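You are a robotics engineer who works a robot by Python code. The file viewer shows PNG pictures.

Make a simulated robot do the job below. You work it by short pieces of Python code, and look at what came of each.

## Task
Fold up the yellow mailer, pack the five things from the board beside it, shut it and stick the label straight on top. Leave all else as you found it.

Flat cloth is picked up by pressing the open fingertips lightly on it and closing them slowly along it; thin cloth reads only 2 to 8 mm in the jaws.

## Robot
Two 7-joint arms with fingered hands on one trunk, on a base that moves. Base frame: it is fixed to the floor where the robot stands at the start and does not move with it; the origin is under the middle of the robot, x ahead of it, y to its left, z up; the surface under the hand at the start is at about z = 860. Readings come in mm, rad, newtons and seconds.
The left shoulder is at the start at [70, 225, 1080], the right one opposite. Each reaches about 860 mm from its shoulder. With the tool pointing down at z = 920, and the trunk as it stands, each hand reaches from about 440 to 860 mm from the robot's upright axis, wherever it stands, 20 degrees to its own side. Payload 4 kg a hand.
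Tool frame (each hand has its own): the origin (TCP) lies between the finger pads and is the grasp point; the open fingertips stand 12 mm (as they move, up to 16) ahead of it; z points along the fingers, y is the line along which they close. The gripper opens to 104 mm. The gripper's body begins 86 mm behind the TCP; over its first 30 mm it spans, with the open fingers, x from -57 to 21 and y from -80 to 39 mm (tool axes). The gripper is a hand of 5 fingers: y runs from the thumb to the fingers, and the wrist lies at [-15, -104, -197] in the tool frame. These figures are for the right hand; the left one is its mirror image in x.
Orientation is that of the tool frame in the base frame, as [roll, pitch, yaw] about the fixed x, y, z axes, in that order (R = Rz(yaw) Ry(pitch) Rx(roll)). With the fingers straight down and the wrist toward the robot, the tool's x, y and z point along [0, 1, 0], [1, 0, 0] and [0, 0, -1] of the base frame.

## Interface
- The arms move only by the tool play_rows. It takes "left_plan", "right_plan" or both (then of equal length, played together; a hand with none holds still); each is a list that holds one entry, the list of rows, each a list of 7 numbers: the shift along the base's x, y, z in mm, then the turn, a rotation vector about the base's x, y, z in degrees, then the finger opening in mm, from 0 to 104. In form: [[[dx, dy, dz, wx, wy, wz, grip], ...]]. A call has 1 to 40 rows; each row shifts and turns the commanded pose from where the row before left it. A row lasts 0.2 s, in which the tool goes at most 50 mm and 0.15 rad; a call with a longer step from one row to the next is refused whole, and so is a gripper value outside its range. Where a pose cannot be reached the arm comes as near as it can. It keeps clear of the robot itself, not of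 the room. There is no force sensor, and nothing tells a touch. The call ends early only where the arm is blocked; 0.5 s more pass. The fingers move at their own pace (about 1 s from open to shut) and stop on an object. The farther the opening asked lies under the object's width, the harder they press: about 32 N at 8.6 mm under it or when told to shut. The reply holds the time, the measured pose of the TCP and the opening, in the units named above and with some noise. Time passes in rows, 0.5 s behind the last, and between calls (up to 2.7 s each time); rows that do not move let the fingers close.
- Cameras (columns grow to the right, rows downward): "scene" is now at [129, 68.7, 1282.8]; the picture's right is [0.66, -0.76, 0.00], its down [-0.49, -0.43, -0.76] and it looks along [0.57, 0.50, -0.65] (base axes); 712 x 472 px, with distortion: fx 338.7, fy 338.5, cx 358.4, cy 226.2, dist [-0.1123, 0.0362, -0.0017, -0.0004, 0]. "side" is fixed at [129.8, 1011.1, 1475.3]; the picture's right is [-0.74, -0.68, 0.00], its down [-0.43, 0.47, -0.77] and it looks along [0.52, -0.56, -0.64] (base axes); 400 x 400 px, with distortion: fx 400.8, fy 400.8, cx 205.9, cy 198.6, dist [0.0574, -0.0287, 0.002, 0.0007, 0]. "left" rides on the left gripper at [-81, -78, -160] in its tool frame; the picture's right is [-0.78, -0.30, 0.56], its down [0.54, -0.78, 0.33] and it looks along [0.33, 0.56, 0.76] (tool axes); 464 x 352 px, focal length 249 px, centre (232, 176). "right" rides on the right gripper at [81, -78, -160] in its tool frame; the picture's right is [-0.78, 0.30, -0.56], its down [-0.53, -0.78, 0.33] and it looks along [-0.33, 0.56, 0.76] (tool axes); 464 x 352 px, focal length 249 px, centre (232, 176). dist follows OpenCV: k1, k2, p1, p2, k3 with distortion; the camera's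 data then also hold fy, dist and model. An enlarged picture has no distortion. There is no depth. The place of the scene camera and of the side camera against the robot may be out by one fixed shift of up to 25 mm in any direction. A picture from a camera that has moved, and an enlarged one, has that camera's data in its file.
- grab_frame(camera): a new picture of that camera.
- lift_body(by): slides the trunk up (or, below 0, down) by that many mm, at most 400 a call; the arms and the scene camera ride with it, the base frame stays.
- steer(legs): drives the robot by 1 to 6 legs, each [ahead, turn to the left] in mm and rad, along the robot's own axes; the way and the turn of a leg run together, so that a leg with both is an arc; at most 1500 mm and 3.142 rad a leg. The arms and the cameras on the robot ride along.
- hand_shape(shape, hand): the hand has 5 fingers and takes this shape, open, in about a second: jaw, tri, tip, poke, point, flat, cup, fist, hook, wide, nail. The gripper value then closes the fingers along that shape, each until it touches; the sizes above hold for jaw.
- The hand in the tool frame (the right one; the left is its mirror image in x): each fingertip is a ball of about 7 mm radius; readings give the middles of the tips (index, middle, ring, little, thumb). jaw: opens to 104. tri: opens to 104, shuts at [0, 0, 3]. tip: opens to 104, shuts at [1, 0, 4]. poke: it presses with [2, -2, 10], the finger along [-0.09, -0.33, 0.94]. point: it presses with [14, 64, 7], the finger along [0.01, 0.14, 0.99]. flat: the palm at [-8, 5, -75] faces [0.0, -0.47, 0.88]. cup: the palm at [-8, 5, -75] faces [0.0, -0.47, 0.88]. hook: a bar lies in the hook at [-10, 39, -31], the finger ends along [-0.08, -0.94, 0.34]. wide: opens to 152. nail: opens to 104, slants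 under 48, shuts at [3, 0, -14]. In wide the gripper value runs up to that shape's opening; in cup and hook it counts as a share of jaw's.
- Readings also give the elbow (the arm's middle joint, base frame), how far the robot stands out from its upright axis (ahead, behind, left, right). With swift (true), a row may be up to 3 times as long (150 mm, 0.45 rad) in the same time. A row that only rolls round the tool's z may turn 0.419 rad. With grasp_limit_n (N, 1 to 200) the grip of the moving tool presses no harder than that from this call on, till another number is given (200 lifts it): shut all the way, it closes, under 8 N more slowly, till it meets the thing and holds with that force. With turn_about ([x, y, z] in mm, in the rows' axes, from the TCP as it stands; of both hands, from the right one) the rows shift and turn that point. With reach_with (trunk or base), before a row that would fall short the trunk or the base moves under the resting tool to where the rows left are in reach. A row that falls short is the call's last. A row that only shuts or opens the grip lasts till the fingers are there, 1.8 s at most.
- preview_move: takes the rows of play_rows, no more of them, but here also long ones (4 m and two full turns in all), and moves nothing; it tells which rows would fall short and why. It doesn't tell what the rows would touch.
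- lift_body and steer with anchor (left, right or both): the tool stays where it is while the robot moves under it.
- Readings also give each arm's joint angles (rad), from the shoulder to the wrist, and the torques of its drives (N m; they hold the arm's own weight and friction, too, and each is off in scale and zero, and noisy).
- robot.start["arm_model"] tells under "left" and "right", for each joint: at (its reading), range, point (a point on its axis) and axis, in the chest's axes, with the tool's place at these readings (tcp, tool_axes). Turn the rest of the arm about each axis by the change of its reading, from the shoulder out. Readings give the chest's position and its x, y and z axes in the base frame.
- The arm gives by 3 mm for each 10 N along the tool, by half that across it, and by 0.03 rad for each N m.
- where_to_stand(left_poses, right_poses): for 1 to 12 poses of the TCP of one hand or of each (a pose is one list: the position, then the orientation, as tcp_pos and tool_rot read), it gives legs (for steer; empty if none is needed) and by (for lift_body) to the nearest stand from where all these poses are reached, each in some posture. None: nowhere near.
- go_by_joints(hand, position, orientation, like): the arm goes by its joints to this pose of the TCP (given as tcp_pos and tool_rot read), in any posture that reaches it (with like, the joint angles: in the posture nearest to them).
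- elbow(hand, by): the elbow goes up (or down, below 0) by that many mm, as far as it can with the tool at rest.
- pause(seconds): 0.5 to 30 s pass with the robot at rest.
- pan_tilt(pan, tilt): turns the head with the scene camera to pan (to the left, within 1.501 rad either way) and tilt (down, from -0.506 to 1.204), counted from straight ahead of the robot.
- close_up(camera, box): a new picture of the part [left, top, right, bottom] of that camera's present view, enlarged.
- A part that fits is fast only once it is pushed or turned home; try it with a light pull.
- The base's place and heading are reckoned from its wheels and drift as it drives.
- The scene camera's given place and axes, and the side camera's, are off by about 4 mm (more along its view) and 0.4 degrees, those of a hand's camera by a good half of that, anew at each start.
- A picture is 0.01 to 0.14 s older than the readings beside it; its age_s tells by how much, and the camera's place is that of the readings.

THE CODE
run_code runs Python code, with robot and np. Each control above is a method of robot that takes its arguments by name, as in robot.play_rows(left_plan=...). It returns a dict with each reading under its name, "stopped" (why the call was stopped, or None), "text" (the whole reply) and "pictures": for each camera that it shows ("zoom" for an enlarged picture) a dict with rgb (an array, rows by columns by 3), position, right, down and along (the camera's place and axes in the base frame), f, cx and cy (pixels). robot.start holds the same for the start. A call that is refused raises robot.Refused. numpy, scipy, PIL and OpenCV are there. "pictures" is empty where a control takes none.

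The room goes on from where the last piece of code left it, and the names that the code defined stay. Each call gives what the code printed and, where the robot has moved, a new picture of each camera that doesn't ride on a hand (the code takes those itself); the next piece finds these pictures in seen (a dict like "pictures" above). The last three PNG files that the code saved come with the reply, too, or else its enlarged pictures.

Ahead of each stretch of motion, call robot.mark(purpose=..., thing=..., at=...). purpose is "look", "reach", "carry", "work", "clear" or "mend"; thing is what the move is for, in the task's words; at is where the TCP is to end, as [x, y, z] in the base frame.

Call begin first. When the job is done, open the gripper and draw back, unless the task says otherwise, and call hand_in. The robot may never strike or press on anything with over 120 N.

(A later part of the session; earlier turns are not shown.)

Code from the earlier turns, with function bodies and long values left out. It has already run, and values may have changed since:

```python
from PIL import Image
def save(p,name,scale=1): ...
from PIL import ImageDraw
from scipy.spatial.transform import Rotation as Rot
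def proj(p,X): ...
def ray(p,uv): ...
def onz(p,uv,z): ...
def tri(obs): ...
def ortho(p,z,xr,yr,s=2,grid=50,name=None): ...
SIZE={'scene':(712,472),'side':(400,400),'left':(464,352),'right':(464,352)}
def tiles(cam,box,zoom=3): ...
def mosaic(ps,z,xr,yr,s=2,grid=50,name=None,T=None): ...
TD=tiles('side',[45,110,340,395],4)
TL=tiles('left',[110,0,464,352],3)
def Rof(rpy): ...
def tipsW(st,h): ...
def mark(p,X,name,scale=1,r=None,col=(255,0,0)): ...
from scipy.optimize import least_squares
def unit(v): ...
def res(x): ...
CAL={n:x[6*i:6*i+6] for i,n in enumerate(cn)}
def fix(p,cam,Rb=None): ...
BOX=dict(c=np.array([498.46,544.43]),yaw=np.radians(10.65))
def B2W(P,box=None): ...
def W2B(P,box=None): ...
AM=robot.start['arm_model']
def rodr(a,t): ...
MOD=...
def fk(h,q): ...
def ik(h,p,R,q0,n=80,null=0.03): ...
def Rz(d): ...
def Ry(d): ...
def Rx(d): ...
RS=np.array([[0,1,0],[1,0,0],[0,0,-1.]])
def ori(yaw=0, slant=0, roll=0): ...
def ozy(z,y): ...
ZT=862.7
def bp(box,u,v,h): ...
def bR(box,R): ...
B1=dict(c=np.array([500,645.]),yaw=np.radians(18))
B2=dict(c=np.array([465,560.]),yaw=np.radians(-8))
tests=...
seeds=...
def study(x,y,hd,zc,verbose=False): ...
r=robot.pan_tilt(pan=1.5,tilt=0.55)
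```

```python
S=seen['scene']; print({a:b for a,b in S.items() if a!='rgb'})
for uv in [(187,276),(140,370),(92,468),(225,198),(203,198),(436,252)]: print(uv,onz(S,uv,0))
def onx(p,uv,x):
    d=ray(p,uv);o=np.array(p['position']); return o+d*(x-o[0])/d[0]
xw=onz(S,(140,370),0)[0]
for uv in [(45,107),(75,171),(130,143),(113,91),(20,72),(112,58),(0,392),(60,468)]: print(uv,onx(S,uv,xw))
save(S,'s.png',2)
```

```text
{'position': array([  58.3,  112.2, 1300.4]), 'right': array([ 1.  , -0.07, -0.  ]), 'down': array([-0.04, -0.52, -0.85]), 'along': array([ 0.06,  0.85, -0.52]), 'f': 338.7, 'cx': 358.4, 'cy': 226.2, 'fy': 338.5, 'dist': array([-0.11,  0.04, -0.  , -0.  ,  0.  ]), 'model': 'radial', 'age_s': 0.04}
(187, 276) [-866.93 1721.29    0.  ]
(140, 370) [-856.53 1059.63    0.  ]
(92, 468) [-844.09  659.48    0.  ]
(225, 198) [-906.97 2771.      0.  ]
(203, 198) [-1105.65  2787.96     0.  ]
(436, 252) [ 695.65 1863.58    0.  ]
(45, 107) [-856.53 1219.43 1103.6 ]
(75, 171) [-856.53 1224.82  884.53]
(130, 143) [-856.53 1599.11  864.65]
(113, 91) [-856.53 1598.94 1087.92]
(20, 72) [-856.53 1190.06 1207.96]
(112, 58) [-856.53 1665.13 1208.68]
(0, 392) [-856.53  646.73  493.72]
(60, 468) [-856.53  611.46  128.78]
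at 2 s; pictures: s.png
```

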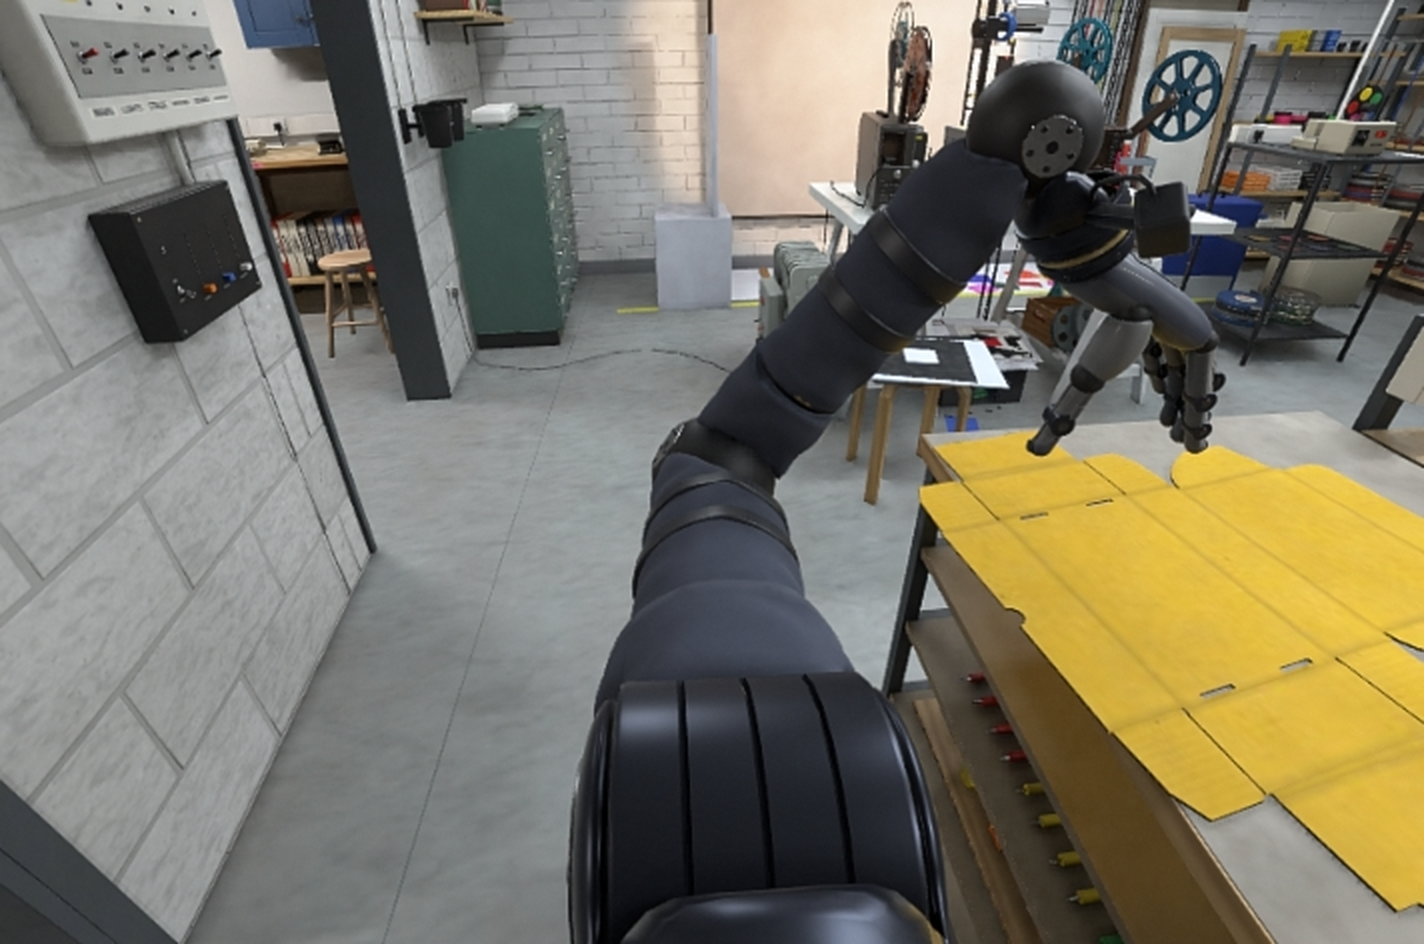

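```python
def show(r,hands=('left','right')):
    print('t',r['t'],'stopped:',r['stopped'],'base',r['robot x, y, heading'],'chest z',r['chest position'][2])
    for h in hands:
        print(h,r[h+'_tcp_pos'],r[h+'_tool_rot'],'grip',r[h+'_grip_width'],r[h+'_shape'],'\n   q',r[h+'_joint angles'],'tau',r[h+'_joint torques'],'elbow',r[h+'_elbow'])
robot.mark(purpose='reach',thing='the yellow mailer',at=[455,640,1083])
r=robot.steer(legs=[[0,1.655],[514,0],[0,-1.568]]); show(r)
if not r['stopped']:
    r=robot.lift_body(by=220,anchor='both'); show(r)
    r=robot.pan_tilt(pan=0.08,tilt=0.95); show(r)
```

```text
t 12.1 stopped: None base [-39.2, 498.3, 0.073] chest z 1079.6
left [280.6, 1013.9, 1060.0] [-3.141, 0.0, 1.643] grip 103.8 jaw 
   q [-0.017, 1.3, 0.929, 1.991, 1.473, -1.881, 0.209] tau [5.52, 14.56, 7.39, -0.11, -0.05, 0.77, 0.04] elbow [-4.1, 1050.6, 1006.4]
right [447.8, 624.6, 1083.7] [-3.14, 0.002, 1.642] grip 103.5 jaw 
   q [1.984, 0.072, -1.412, 1.546, -1.808, 1.703, -1.7] tau [17.2, 1.94, 5.63, -1.83, -0.83, -0.19, 0.01] elbow [342.5, 298.9, 1217.1]
t 16.0 stopped: None base [-39.2, 498.3, 0.075] chest z 1298.4
left [281.4, 1013.0, 1058.7] [-3.141, 0.001, 1.643] grip 103.8 jaw 
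   q [-0.297, 0.744, 0.84, 2.149, 1.052, -1.606, -0.089] tau [3.24, 12.44, 7.29, 3.0, 0.35, 0.74, 0.06] elbow [-61.9, 960.7, 1073.5]
right [448.3, 623.6, 1082.1] [-3.14, -0.001, 1.645] grip 103.5 jaw 
   q [1.66, 0.086, -1.719, 1.74, -2.15, 1.492, -1.421] tau [18.3, 0.64, 6.54, -0.11, -0.76, 0.1, -0.01] elbow [368.4, 297.5, 1327.2]
t 17.9 stopped: None base [-39.2, 498.3, 0.075] chest z 1298.4
left [281.1, 1013.6, 1060.0] [-3.141, 0.001, 1.643] grip 103.8 jaw 
   q [-0.295, 0.745, 0.841, 2.149, 1.054, -1.606, -0.089] tau [2.86, 12.22, 7.04, 2.62, 0.27, 0.83, 0.04] elbow [-61.9, 960.7, 1073.5]
right [447.6, 624.2, 1082.1] [3.141, -0.001, 1.645] grip 103.5 jaw 
   q [1.662, 0.086, -1.717, 1.74, -2.15, 1.492, -1.422] tau [17.73, 0.58, 6.28, -0.27, -0.82, 0.04, 0.0] elbow [368.4, 297.5, 1327.2]
at 18 s; pictures: scene, side
```

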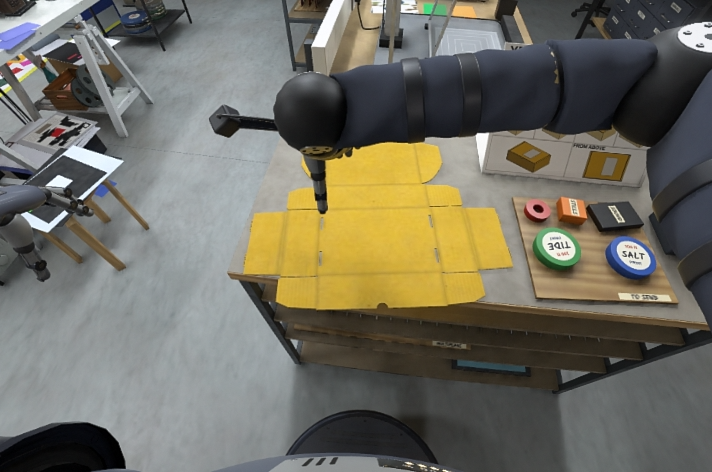

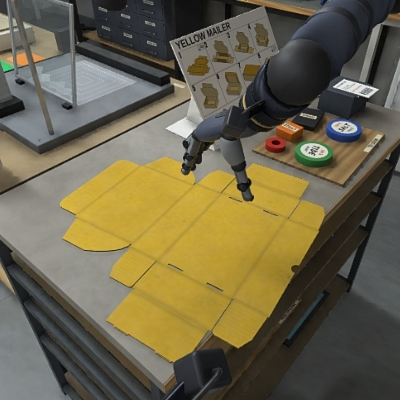

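```python
ST=r
TS1=tiles('scene',[220,130,560,330],4); TR1=tiles('right',[0,0,464,352],2.5)
print({a:b for a,b in TS1[0].items() if a!='rgb'})
mosaic(TS1,862.7,(290,930),(190,880),2,name='o1.png');mosaic(TR1,862.7,(290,930),(190,880),2,name='o2.png')
```

```text
{'position': array([  90.8,  516.9, 1478.4]), 'right': array([ 0.15, -0.99,  0.  ]), 'down': array([-0.8 , -0.12, -0.58]), 'along': array([ 0.58,  0.09, -0.81]), 'f': 1325.4, 'cx': 555.5, 'cy': 386.4, 'age_s': 0.049}
at 18 s; pictures: o1.png, o2.png
```

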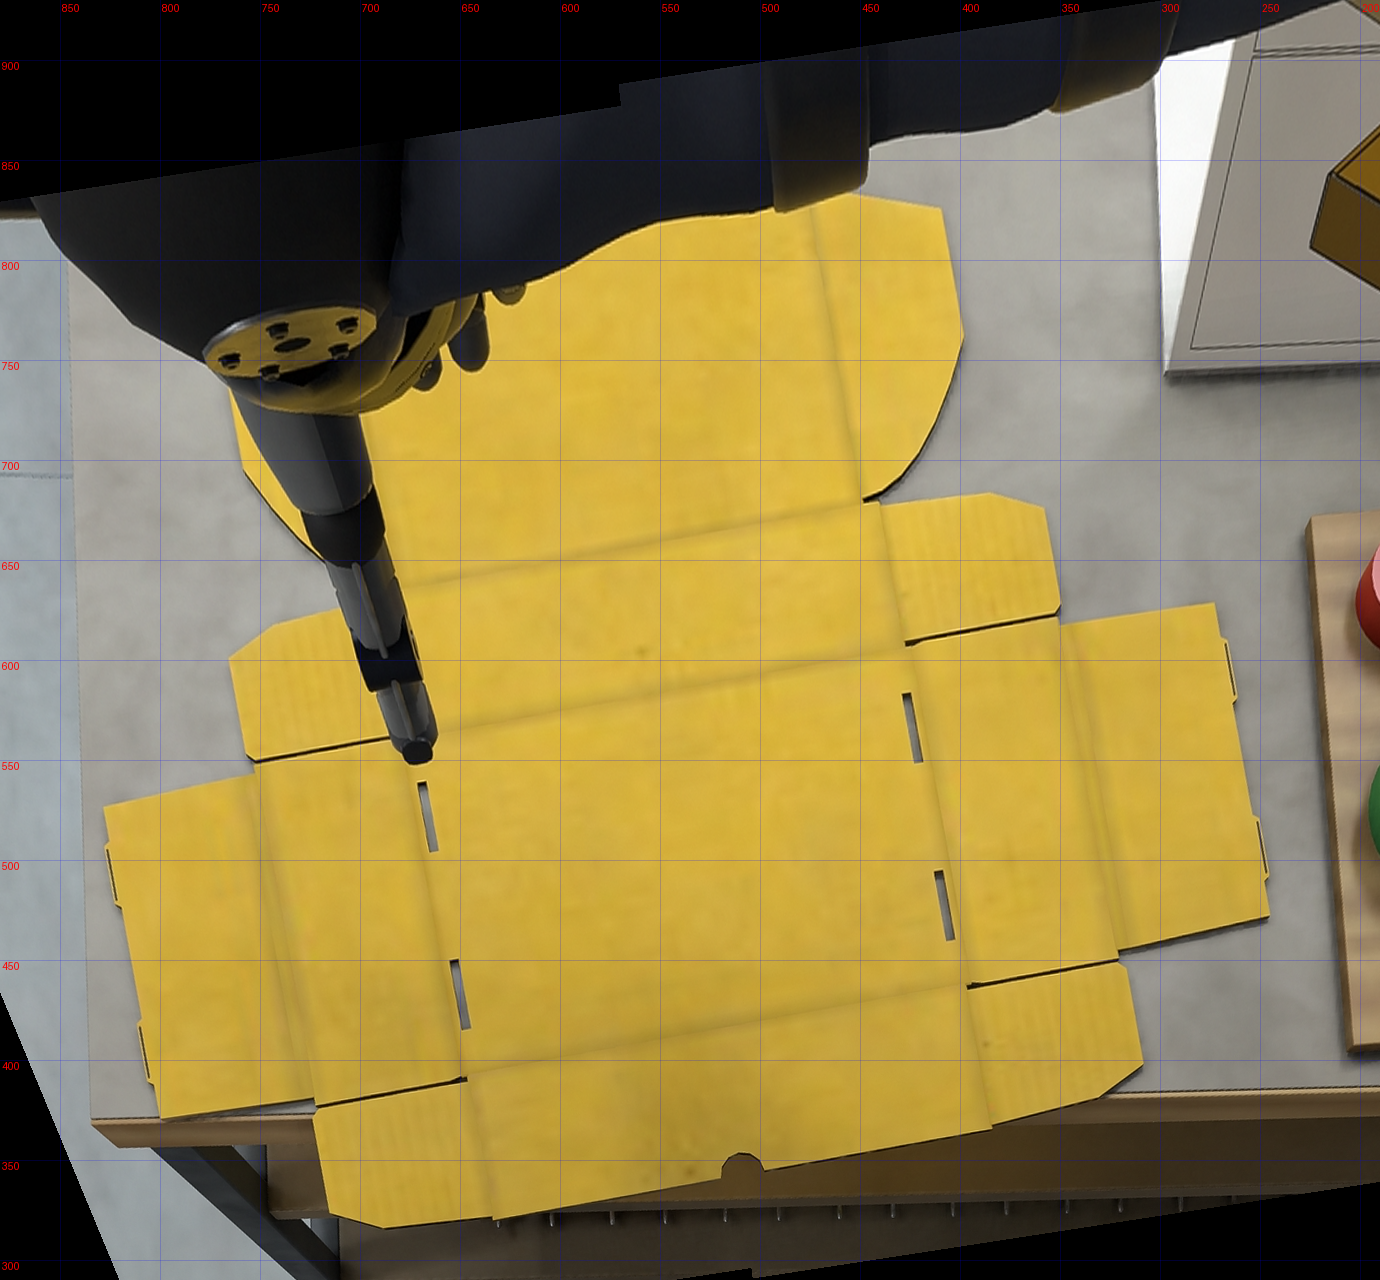

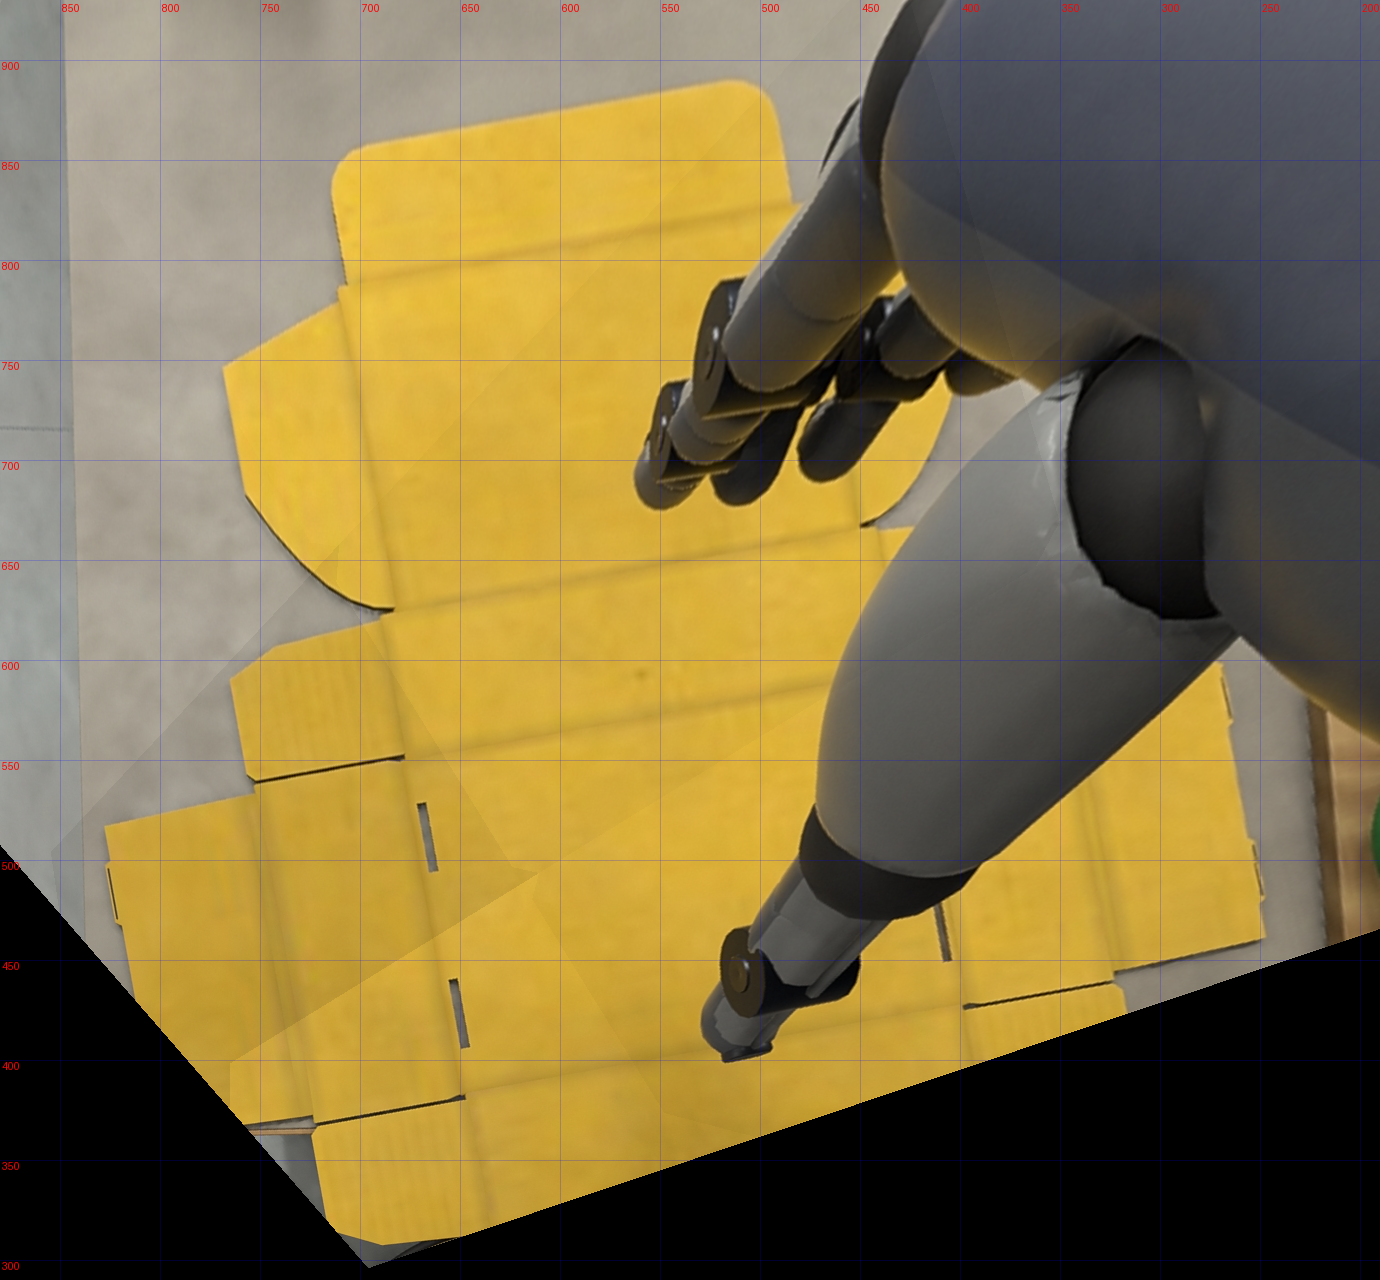

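```python
MP={'A':(78.4,-280),'B':(-78.4,-280),'C':(293.3,-181.4),'D':(229.5,-181.4),'E':(139.4,-205.4),'F':(-139.4,-205.4),'G':(44.6,-122.2),'H':(-44.6,-122.2),'I':(-78.4,280),'J':(-139.4,205.4),'K':(-152,179),'M':(78.4,280),'N':(293.3,181.4),'O':(44.6,122.2),'P':(-44.6,122.2),'Q':(-157.6,-126),'E2':(139.4,205.4),'D2':(229.5,181.4)}
oR={'O':(427.5,837),'P':(459,1013),'M':(105,826),'N':(223,368),'B':(1265,937),'K':(382,1244),'E2':(230,679),'D2':(246,494)}
oS={'O':(428,817),'P':(460,994),'M':(104,807),'I':(161,1118),'J':(330,1213),'K':(384,1228),'Q':(992,1128),'F':(1143,1063),'B':(1269,915),'A':(1214,603),'E':(1044,508),'D':(963,336),'C':(941,209),'G':(912.5,727.5),'H':(944.5,905),'E2':(229,658)}
def m2w(uv): return np.array([930-uv[1]/2,880-uv[0]/2,862.7])
ZE=robot.close_up(camera='side',box=[170,125,270,225])['pictures']['zoom']; ZF=robot.close_up(camera='scene',box=[280,140,380,220])['pictures']['zoom']; ZG=robot.close_up(camera='scene',box=[0,185,130,290])['pictures']['zoom']
CAL0={k:v.copy() for k,v in CAL.items()}; BOX0=dict(BOX); SIDE0=fix(TD[0],'side')
def res2(x):
    box=dict(c=x[:2],yaw=x[2]); r=[]
    for ob,p,c in((oR,TR1[0],x[3:9]),(oS,TS1[0],x[9:15])):
        for k,uv in ob.items():
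            o=np.array(p['position']);d=Rot.from_rotvec(c[3:]).apply(unit(m2w(uv)-o));o=o+c[:3]
            r+=list((o+d*(ZT-o[2])/d[2]-B2W([*MP[k],ZT],box))[:2]/0.6)
    r+=list((x[3:6]-CAL0['right'][:3])/1.2)+list((x[6:9]-CAL0['right'][3:])/0.002)+list((x[9:12]-np.array([-5,0,-2]))/4)+list(x[12:15]/0.006)
    return np.array(r)
sol=least_squares(res2,np.r_[490,537,.18,np.zeros(12)]);x=sol.x
print(x[:2],np.degrees(x[2]),x[3:6],np.degrees(x[6:9]),x[9:12],np.degrees(x[12:15]),np.sqrt(np.mean(sol.fun**2)))
BOX=dict(c=x[:2].copy(),yaw=x[2]); CAL['scene']=x[9:15].copy()
dyaw=BOX['yaw']-BOX0['yaw']
def drift(P): return B2W(W2B(P,BOX0),BOX)
CAL['side']=np.r_[drift(SIDE0['position'])-np.array(ZE['position']),(Rot.from_rotvec([0,0,dyaw])*Rot.from_rotvec(CAL0['side'][3:])).as_rotvec()]
print(ZE['position'],CAL['side'])
def sheet(ims,name,cols=2):
    w=max(i.width for i in ims);h=max(i.height for i in ims);I=Image.new('RGB',(w*min(cols,len(ims)),h*((len(ims)+cols-1)//cols)))
    for k,i in enumerate(ims): I.paste(i,(w*(k%cols),h*(k//cols)))
    I.save(name)
sheet([mark(fix(ZE,'side'),tipsW(ST,'right'),None,1.5,7),mark(fix(ZF,'scene'),tipsW(ST,'right'),None,1,7),mark(fix(ZG,'scene'),tipsW(ST,'left'),None,1,7),mark(robot.grab_frame(camera='right')['pictures']['right'],tipsW(ST,'right'),None,1.5,7)],'z1.png')
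mosaic([fix(p,'scene') for p in TS1],860,(290,930),(190,880),2,name='o1.png')
```

```text
[489.2  538.92] 10.173886707476411 [-0.01 -0.16 -0.32] [ 0.09 -0.01  0.08] [-3.97  0.28 -2.16] [ 0.2   0.33 -0.07] 0.4981087750791371
[ 129.8 1011.1 1475.3] [-10.21   0.02  -5.96  -0.    -0.    -0.01]
at 18 s; pictures: z1.png, o1.png
```

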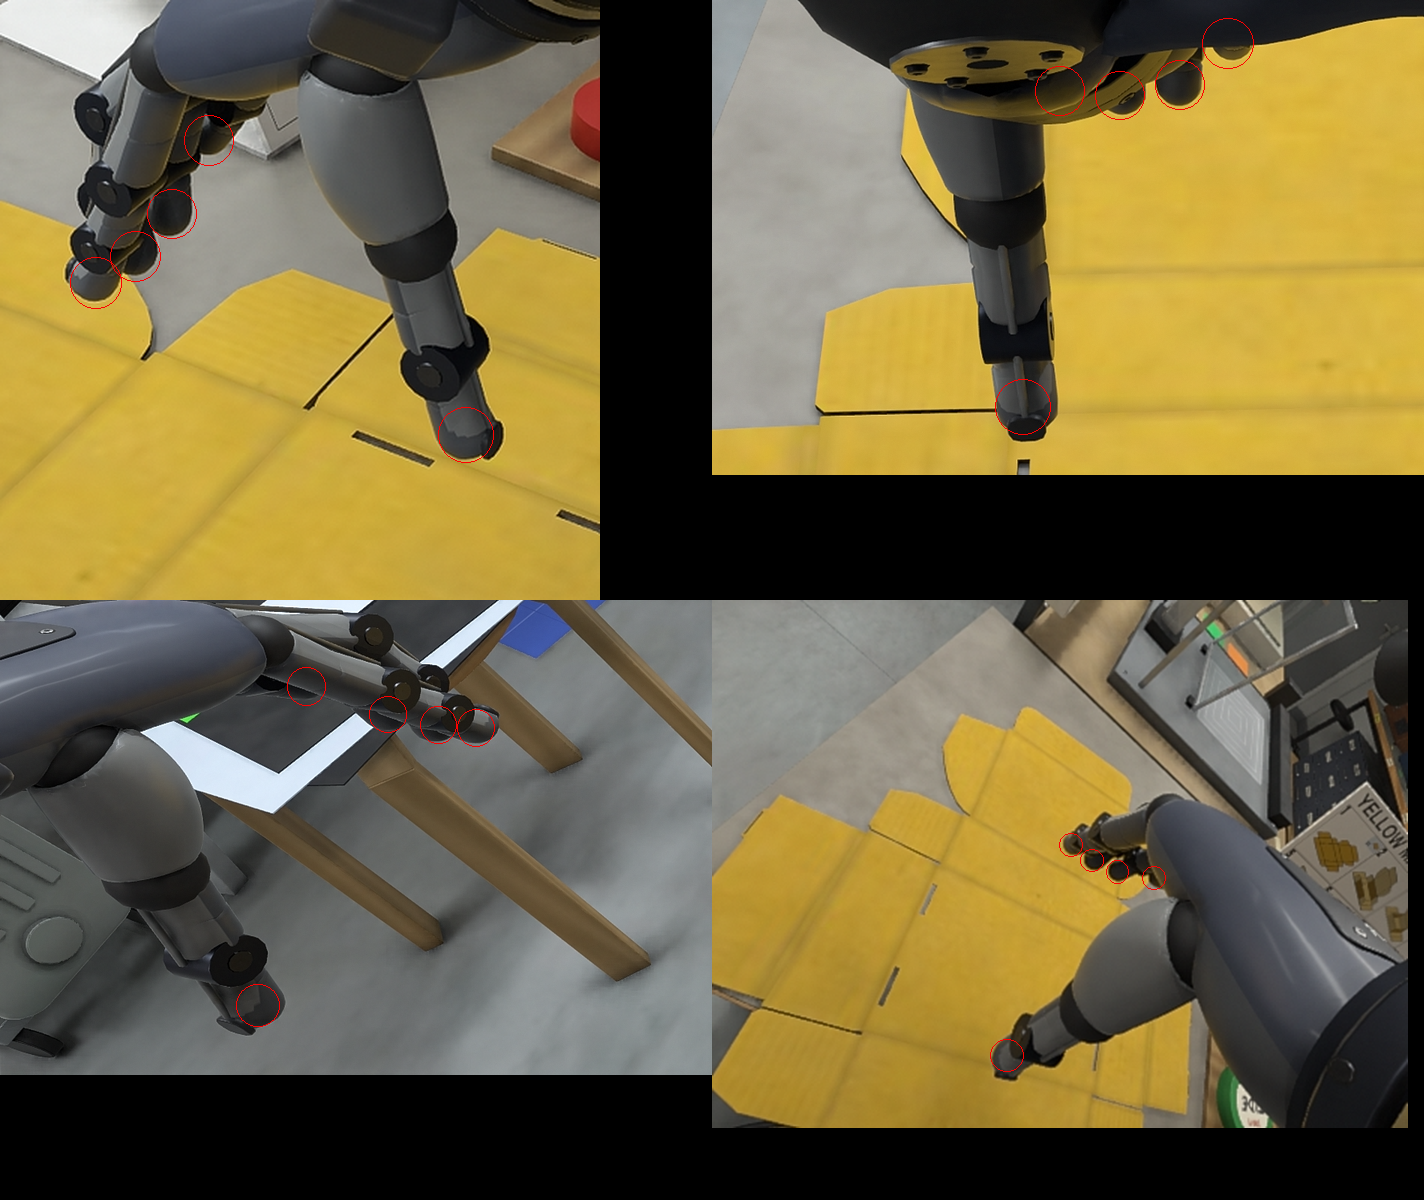

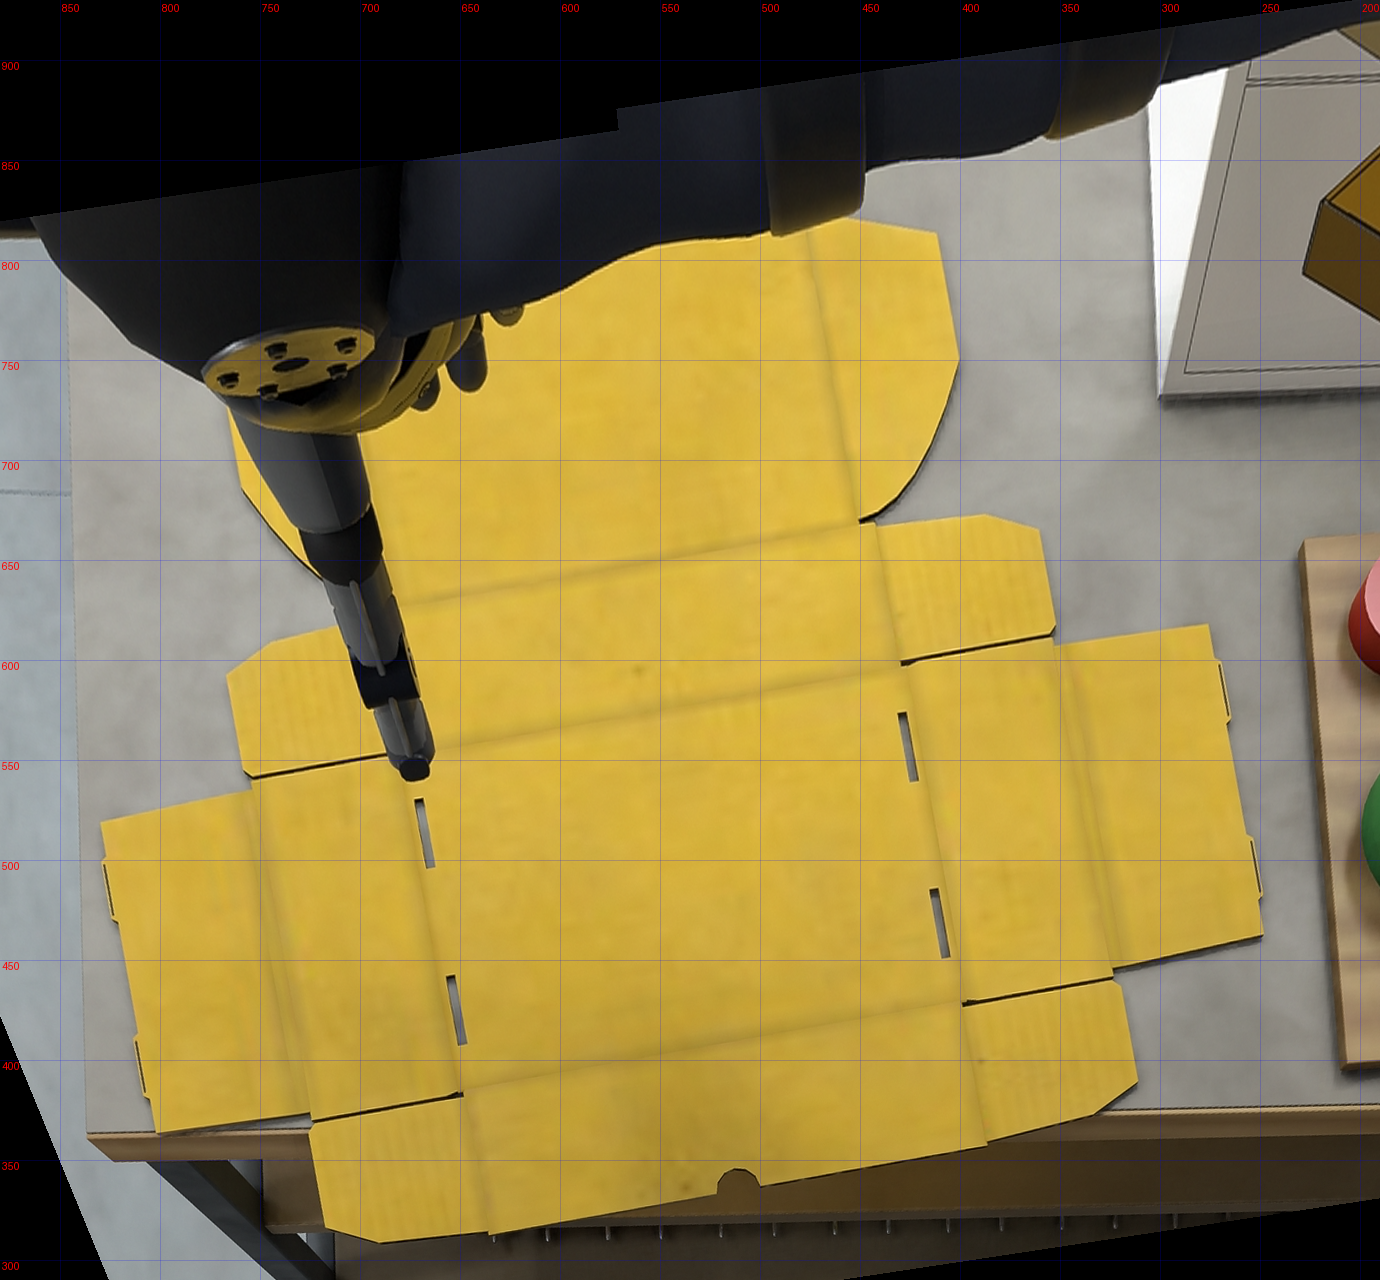

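```python
# ---- hinged model of the blank (box frame, h=0 on the floor's top face) ----
TH=2.8
def sym(pts): return pts+[(u,-v) for u,v in pts[::-1]]
PAN={'floor':(None,None,None,sym([(-84.3,128.5),(84.3,128.5)])),
'front':('floor',(-84.3,0),(0,1),sym([(-84.3,126),(-157.6,126),(-157.6,10.5),(-149,6)])),
'back':('floor',(84.3,0),(0,-1),sym([(84.3,126),(157.8,126)])),
'lid':('back',(157.8,0),(0,-1),sym([(157.8,118),(322.3,118)])),
'tuck':('lid',(322.3,0),(0,-1),sym([(322.3,113),(368,113),(383,107),(390,91)]))}
for s,n in((1,'L'),(-1,'R')):
    m=lambda P:[(u,s*v) for u,v in P]
    PAN['ef'+n]=('front',(0,s*125.4),(s,0),m([(-87.7,125.4),(-87.7,201.5),(-91.5,205.4),(-139.4,205.4),(-152,180),(-155.6,125.4)]))
    PAN['eb'+n]=('back',(0,s*125.4),(s,0),m([(87.7,125.4),(87.7,201.5),(91.5,205.4),(139.4,205.4),(152,180),(155.6,125.4)]))
    PAN['out'+n]=('floor',(0,s*128.5),(s,0),m([(-85.8,128.5),(-85.8,202.5),(85.8,202.5),(85.8,128.5)]))
    PAN['sp'+n]=('out'+n,(0,s*202.5),(s,0),m([(-81.7,202.5),(-81.5,209),(81.5,209),(81.7,202.5)]))
    PAN['in'+n]=('sp'+n,(0,s*209),(s,0),m([(-81.5,209),(-78.4,280),(-61,280),(-59,283.2),(-30,283.2),(-28,280),(28,280),(30,283.2),(59,283.2),(61,280),(78.4,280),(81.5,209)]))
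    PAN['fl'+n]=('lid',(0,s*118),(s,0),m([(160.5,118),(163,128),(168,139),(178,151),(191,161),(210,172),(229.5,181.4),(293.3,181.4),(315.7,118)]))
ANG={k:0. for k in PAN}
def ptf(name,A):
    par,o,ax,_=PAN[name]
    if par is None: return np.eye(3),np.zeros(3)
    R,t=ptf(par,A); o=np.array([o[0],o[1],-TH/2]); Ri=rodr(np.array([ax[0],ax[1],0.]),np.radians(A[name]))
    return R@Ri,t+R@(o-Ri@o)
def ppt(name,uv,A,box=None,h=-TH/2,world=True):
    R,t=ptf(name,A); P=np.atleast_2d(np.array(uv,float)); P=np.c_[P,np.full(len(P),h)]@R.T+t
    if world: P=B2W(P+[0,0,ZT],box)
    return P if np.ndim(uv)>1 else P[0]
def overlay(p,A=None,box=None,scale=1,st=None,only=None):
    A=A or ANG; im=Image.fromarray(np.array(p['rgb']).astype(np.uint8)); im=im.resize((int(im.width*scale),int(im.height*scale)),Image.LANCZOS); d=ImageDraw.Draw(im,'RGBA')
    for k in (only or PAN):
        P=ppt(k,PAN[k][3],A,box); P=np.vstack([P,P[:1]])
        for a,b in zip(P[:-1],P[1:]):
            Q=np.linspace(a,b,8)
            if ((Q-p['position'])@p['along']).min()<20: continue
            d.line([tuple(x) for x in proj(p,Q)*scale],fill=(0,0,255,130))
    if st:
        for h in('left','right'):
            for x in tipsW(st,h):
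                z=np.dot(x-p['position'],p['along'])
                if z<20: continue
                u,v=proj(p,x)[0]*scale; rr=7*p['f']*scale/z; d.ellipse([u-rr,v-rr,u+rr,v+rr],outline=(255,0,0,200))
    return im
def zoomat(cam,X,half):
    p=fix(robot.grab_frame(camera=cam)['pictures'][cam],cam) if cam in('scene','side') else robot.grab_frame(camera=cam)['pictures'][cam]
    u,v=proj(p,X)[0]; k=half*p['f']/np.dot(np.array(X)-p['position'],p['along']); W,H=SIZE[cam]
    kx=min(k*W/H,W/2);ky=min(k,H/2); u=np.clip(u,kx,W-kx);v=np.clip(v,ky,H-ky)
    z=robot.close_up(camera=cam,box=[int(u-kx),int(v-ky),int(u+kx),int(v+ky)])['pictures']['zoom']
    return fix(z,cam) if cam in('scene','side') else z
def img(p,scale=1):
    im=Image.fromarray(np.array(p['rgb']).astype(np.uint8)); return im.resize((int(im.width*scale),int(im.height*scale)),Image.LANCZOS)
# ---- motion helpers ----
from scipy.ndimage import gaussian_filter1d
from scipy.spatial.transform import Slerp
CMD={h:[np.array(ST[h+'_tcp_pos'],float),Rof(ST[h+'_tool_rot']),104.] for h in('left','right')}
def track(start,wps,v=40,w=7,blend=12,ease=1.5,n=None):
    """poses (one a row) from start through wps=[(p,R,g[,v])], corners rounded, eased at both ends"""
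    K=[tuple(start)]+[tuple(x) for x in wps]; P=[];Q=[];G=[];V=[]
    for a,b in zip(K[:-1],K[1:]):
        vv=b[3] if len(b)>3 else v
        ang=np.degrees(Rot.from_matrix(b[1]@a[1].T).magnitude()); d=np.linalg.norm(b[0]-a[0])
        L=max(d,ang*vv/w,abs(b[2]-a[2])*vv/20,1e-3); m=max(1,int(np.ceil(L)))
        ts=np.arange(m)/m; sl=Slerp([0,1],Rot.from_matrix([a[1],b[1]]))(ts).as_quat()
        P+=list(a[0]+np.outer(ts,b[0]-a[0]));Q+=list(sl);G+=list(a[2]+ts*(b[2]-a[2]));V+=[L/m/vv]*m
    P.append(K[-1][0]);Q.append(Rot.from_matrix(K[-1][1]).as_quat());G.append(K[-1][2])
    Q=np.array(Q)
    for i in range(1,len(Q)):
        if Q[i]@Q[i-1]<0: Q[i]*=-1
    X=np.c_[np.array(P),Q,G]
    if blend and len(X)>4:
        k=min(len(X)-1,int(4*blend)); Xp=np.vstack([2*X[0]-X[k:0:-1],X,2*X[-1]-X[-2:-k-2:-1]])
        X=gaussian_filter1d(Xp,min(blend,k/4),axis=0)[k:k+len(X)]
    T=np.r_[0,np.cumsum(gaussian_filter1d(np.array(V),6,mode='nearest'))]
    N=n or int(np.ceil(T[-1]+ease)); tt=np.linspace(0,N,20*N+1); e=max(1e-3,min(ease,N/2))
    sp=np.clip(np.minimum(tt,N-tt)/e,0,1); s=np.r_[0,np.cumsum((sp[1:]+sp[:-1])/2)]; s=s[20::20]/s[-1]*T[-1]
    Y=np.stack([np.interp(s,T,X[:,j]) for j in range(8)],1)
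    out=[(y[:3],Rot.from_quat(y[3:7]).as_matrix(),float(y[7])) for y in Y]; out[-1]=(np.array(K[-1][0],float),K[-1][1],float(K[-1][2]))
    return out
def torows(start,tr):
    rows=[];a=start
    for b in tr:
        rows.append([round(float(x),3) for x in np.r_[b[0]-a[0],np.degrees(Rot.from_matrix(b[1]@a[1].T).as_rotvec()),max(0,b[2])]]);a=b
    return rows
def pad(trs,delay=None):
    delay=delay or {}; trs={h:[tuple(CMD[h])]*delay.get(h,0)+list(t) for h,t in trs.items()}
    N=max(len(t) for t in trs.values()); return {h:t+[t[-1]]*(N-len(t)) for h,t in trs.items()}
def prev(trs,delay=None):
    trs=pad(trs,delay); N=len(next(iter(trs.values()))); idx=np.unique(np.linspace(0,N-1,min(N,40)).round().astype(int))
    r=robot.preview_move(**{h+'_plan':[torows(CMD[h],[t[i] for i in idx])] for h,t in trs.items()}); print(N,'rows;',r['text'][:900]); return r
def play(trs,delay=None,quiet=False,**kw):
    global ST
    trs=pad(trs,delay); N=len(next(iter(trs.values())))
    for i in range(0,N,40):
        r=robot.play_rows(**{h+'_plan':[torows(CMD[h],t[i:i+40])] for h,t in trs.items()},**kw); ST=r
        for h,t in trs.items(): CMD[h]=list(t[min(i+39,N-1)])
        if r['stopped']: print('STOPPED',r['text'][:700]); break
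    if not quiet: show(r)
    for h in('left','right'): print(h,'off',np.array(r[h+'_tcp_pos'])-CMD[h][0],np.degrees(Rot.from_matrix(Rof(r[h+'_tool_rot'])@CMD[h][1].T).as_rotvec()),'tips',r[h+'_fingertips'] if h in trs else '')
    return r
def pose(u,v,h,R,g,vel=None,box=None):
    box=box or BOX; o=(bp(box,u,v,h),bR(box,R),g); return o if vel is None else o+(vel,)
# finger joints of the open hand, from the side picture
pE=fix(ZE,'side');Rr=Rof(ST['right_tool_rot']);tp=np.array(ST['right_tcp_pos'])
for n,uv,xx in[('iMCP',(150,57),14),('iPIP',(107,190),18),('iDIP',(88,247),15),('tip',(95,280),6),('tbase',(350,75),0),('tMCP',(410,248),0),('tIP',(428,376),9),('ttip',(465,432),0)]:
    o=Rr.T@(pE['position']-tp);d=Rr.T@ray(pE,np.array(uv)/1.5);print(n,o+d*(xx-o[0])/d[0])
trR=track(CMD['right'],[pose(-35,-20,50,ori(),60),pose(-35,-20,14,ori(),60,15)])
B1=dict(c=np.array([490,645.]),yaw=np.radians(18))
trL=track(CMD['left'],[pose(150,290,60,ozy([.18,-1,0],[1,0,-1]),70,box=B1)])
r=prev({'right':trR,'left':trL})
```

```text
iMCP [ 14.    30.67 -81.96]
iPIP [ 18.    42.58 -40.09]
iDIP [ 15.    52.56 -16.19]
tip [ 6.   58.45  2.42]
tbase [  0.   -19.31 -88.77]
tMCP [  0.   -39.19 -47.31]
tIP [  9.   -52.51 -19.52]
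ttip [  0.   -59.14   0.89]
18 rows; every row is in reach
left fingertips at the last pose, as now bent (base frame): [[585.0, 987.0, 886.0], [575.0, 980.0, 874.0], [563.0, 979.0, 861.0], [543.0, 989.0, 853.0], [508.0, 947.0, 965.0]]
right fingertips at the last pose, as now bent (base frame): [[514.0, 529.0, 874.0], [518.0, 513.0, 873.0], [521.0, 496.0, 877.0], [521.0, 481.0, 896.0], [400.0, 503.0, 875.0]]
at 18 s; pictures: scene, side
```

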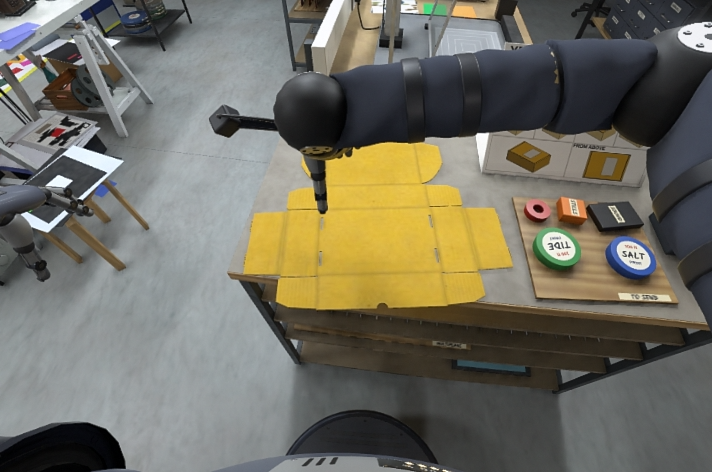

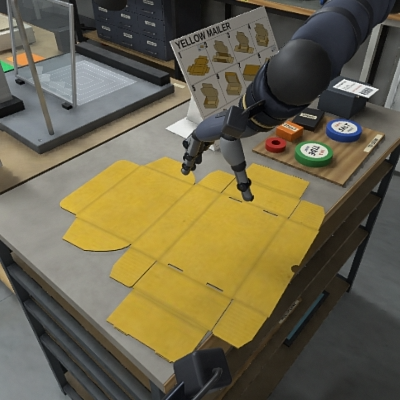

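```python
trR=track(CMD['right'],[pose(-35,-20,50,ori(),60),pose(-35,-20,19,ori(),60,20)])
RL0=ozy([.18,-1,0],[1,0,-1])
trL=track(CMD['left'],[pose(150,290,80,ozy([.18,-1,-.4],[1,0,-.8]),70,box=B1),pose(205,225,15,RL0,70,box=B1)],blend=25)
robot.mark(purpose='reach',thing='the yellow mailer',at=list(trR[-1][0].round()))
r=prev({'right':trR,'left':trL})
if 'every row is in reach' in r['text']: play({'right':trR,'left':trL})
print(tipsW(ST,'right'),tipsW(ST,'left'))
```

```text
18 rows; left hand would fall short: row 17, 18 (row 17: the arm is stretched; short by 5.0 mm and 0.017 rad; the last pose is in reach with the trunk moved by -150.0 mm; with reach_with the robot looks for a place from which the rows are in reach)
left fingertips at the last pose, as now bent (base frame): [[656.0, 941.0, 841.0], [647.0, 935.0, 828.0], [635.0, 933.0, 815.0], [615.0, 944.0, 807.0], [580.0, 902.0, 920.0]]
right fingertips at the last pose, as now bent (base frame): [[514.0, 529.0, 879.0], [518.0, 513.0, 878.0], [521.0, 496.0, 882.0], [522.0, 481.0, 901.0], [400.0, 503.0, 881.0]]
[[ 505.31  634.31 1078.74]
 [ 507.    616.99 1077.82]
 [ 508.89  599.68 1082.51]
 [ 507.74  585.33 1100.79]
 [ 388.47  619.71 1080.36]] [[ 339.26 1012.09 1057.07]
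 [ 338.9  1028.1  1056.25]
 [ 338.51 1046.03 1059.94]
 [ 334.38 1060.28 1079.12]
 [ 222.17 1009.03 1057.84]]
at 18 s; pictures: scene, side
```

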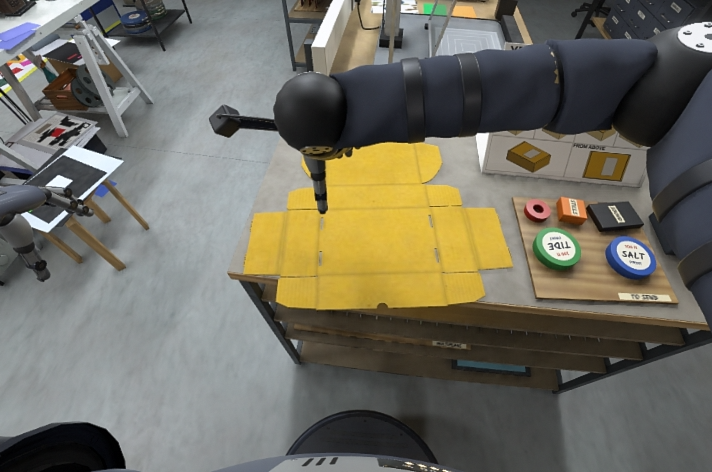

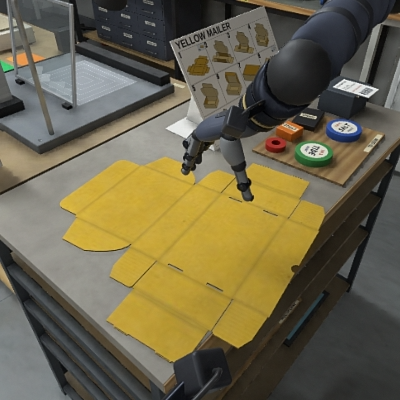

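```python
def tipL(g): return np.array([-6,g/2+7,5.])
def backpose(th,box,r=146,v=152,g=70):
    t=np.radians(th); f=np.clip(th/110,0,1)
    e=np.radians(np.interp(th,[0,30,120,140],[-45,-42,20,35]))
    R=ozy([.36-.24*f,-1,-.12-.1*f],[np.cos(e),0,np.sin(e)])
    tip=np.array([84.3+r*np.cos(t)+8.4*np.sin(t),v,-1.4+r*np.sin(t)-8.4*np.cos(t)])
    p=tip-R@tipL(g); return pose(*p,R,g,box=box)
B1=dict(c=np.array([485,645.]),yaw=np.radians(18))
w0=backpose(-7,B1,v=205)
trL=track(CMD['left'],[(w0[0]+[-60,50,70],w0[1],70),w0],blend=25)
trS=track(trR[-1],[pose(-35,-20,12,ori(),60,box=B1)])
trA=track(w0,[backpose(-7,B1,v=158)]+[backpose(t,B1) for t in range(0,131,10)])
r=prev({'right':trR+trS,'left':trL+trA})
q=np.array(ST['left_joint angles'])
def chest(st): return np.array(st['chest position']),np.array(st['chest axes']).T
def simik(h,tr,q=None,every=3):
    c,Rc=chest(ST); q=np.array(ST[h+'_joint angles']) if q is None else q
    for i,(p,R,g) in enumerate(tr):
        q,e,mg,P=ik(h,Rc.T@(p-c),Rc.T@R,q,25)
        if i%every==0 or i==len(tr)-1: print(i,q,round(e,1),round(mg,2),'elbow',(Rc@P[3]+c).round())
    return q
simik('left',trL+trA)
```

```text
36 rows; every row is in reach
left fingertips at the last pose, as now bent (base frame): [[448.0, 795.0, 987.0], [455.0, 801.0, 973.0], [460.0, 811.0, 960.0], [455.0, 832.0, 950.0], [351.0, 766.0, 928.0]]
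right fingertips at the last pose, as now bent (base frame): [[511.0, 639.0, 872.0], [517.0, 623.0, 871.0], [522.0, 607.0, 875.0], [525.0, 592.0, 894.0], [401.0, 597.0, 874.0]]
0 [-0.41  0.83  0.83  2.13  1.12 -1.48  0.01] 0.0 0.38 elbow [ -84.  977. 1099.]
3 [-0.36  0.94  0.63  1.95  1.21 -1.31  0.32] 0.0 0.56 elbow [ -63.  999. 1121.]
6 [-0.21  0.98  0.4   1.77  1.3  -1.16  0.56] 0.0 0.75 elbow [ -33. 1005. 1121.]
9 [-0.03  0.92  0.21  1.59  1.37 -1.06  0.76] 0.0 0.93 elbow [   1.  994. 1101.]
12 [ 0.12  0.78  0.11  1.41  1.39 -0.99  0.93] 0.0 1.02 elbow [  37.  966. 1070.]
15 [ 0.24  0.62  0.1   1.22  1.39 -0.91  1.07] 0.0 1.02 elbow [  76.  927. 1043.]
18 [ 0.45  0.42  0.06  0.85  1.36 -0.8   0.88] 0.0 0.81 elbow [ 147.  874. 1037.]
21 [ 0.48  0.34  0.02  0.86  1.27 -0.74  0.95] 0.0 0.74 elbow [ 158.  850. 1031.]
24 [ 0.36  0.45 -0.04  1.3   1.15 -0.81  1.21] 0.0 0.86 elbow [ 119.  882. 1028.]
27 [ 0.16  0.5   0.02  1.55  1.28 -0.68  0.9 ] 0.0 0.91 elbow [  60.  893. 1016.]
30 [-0.05  0.44  0.16  1.7   1.59 -0.66  0.3 ] 0.0 0.82 elbow [   1.  874. 1001.]
33 [-0.15  0.21  0.39  1.67  1.83 -0.96 -0.39] 0.0 0.61 elbow [-29. 802. 978.]
35 [-0.15  0.13  0.46  1.59  1.9  -1.11 -0.64] 0.0 0.53 elbow [-29. 777. 973.]
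at 18 s; pictures: scene, side
```

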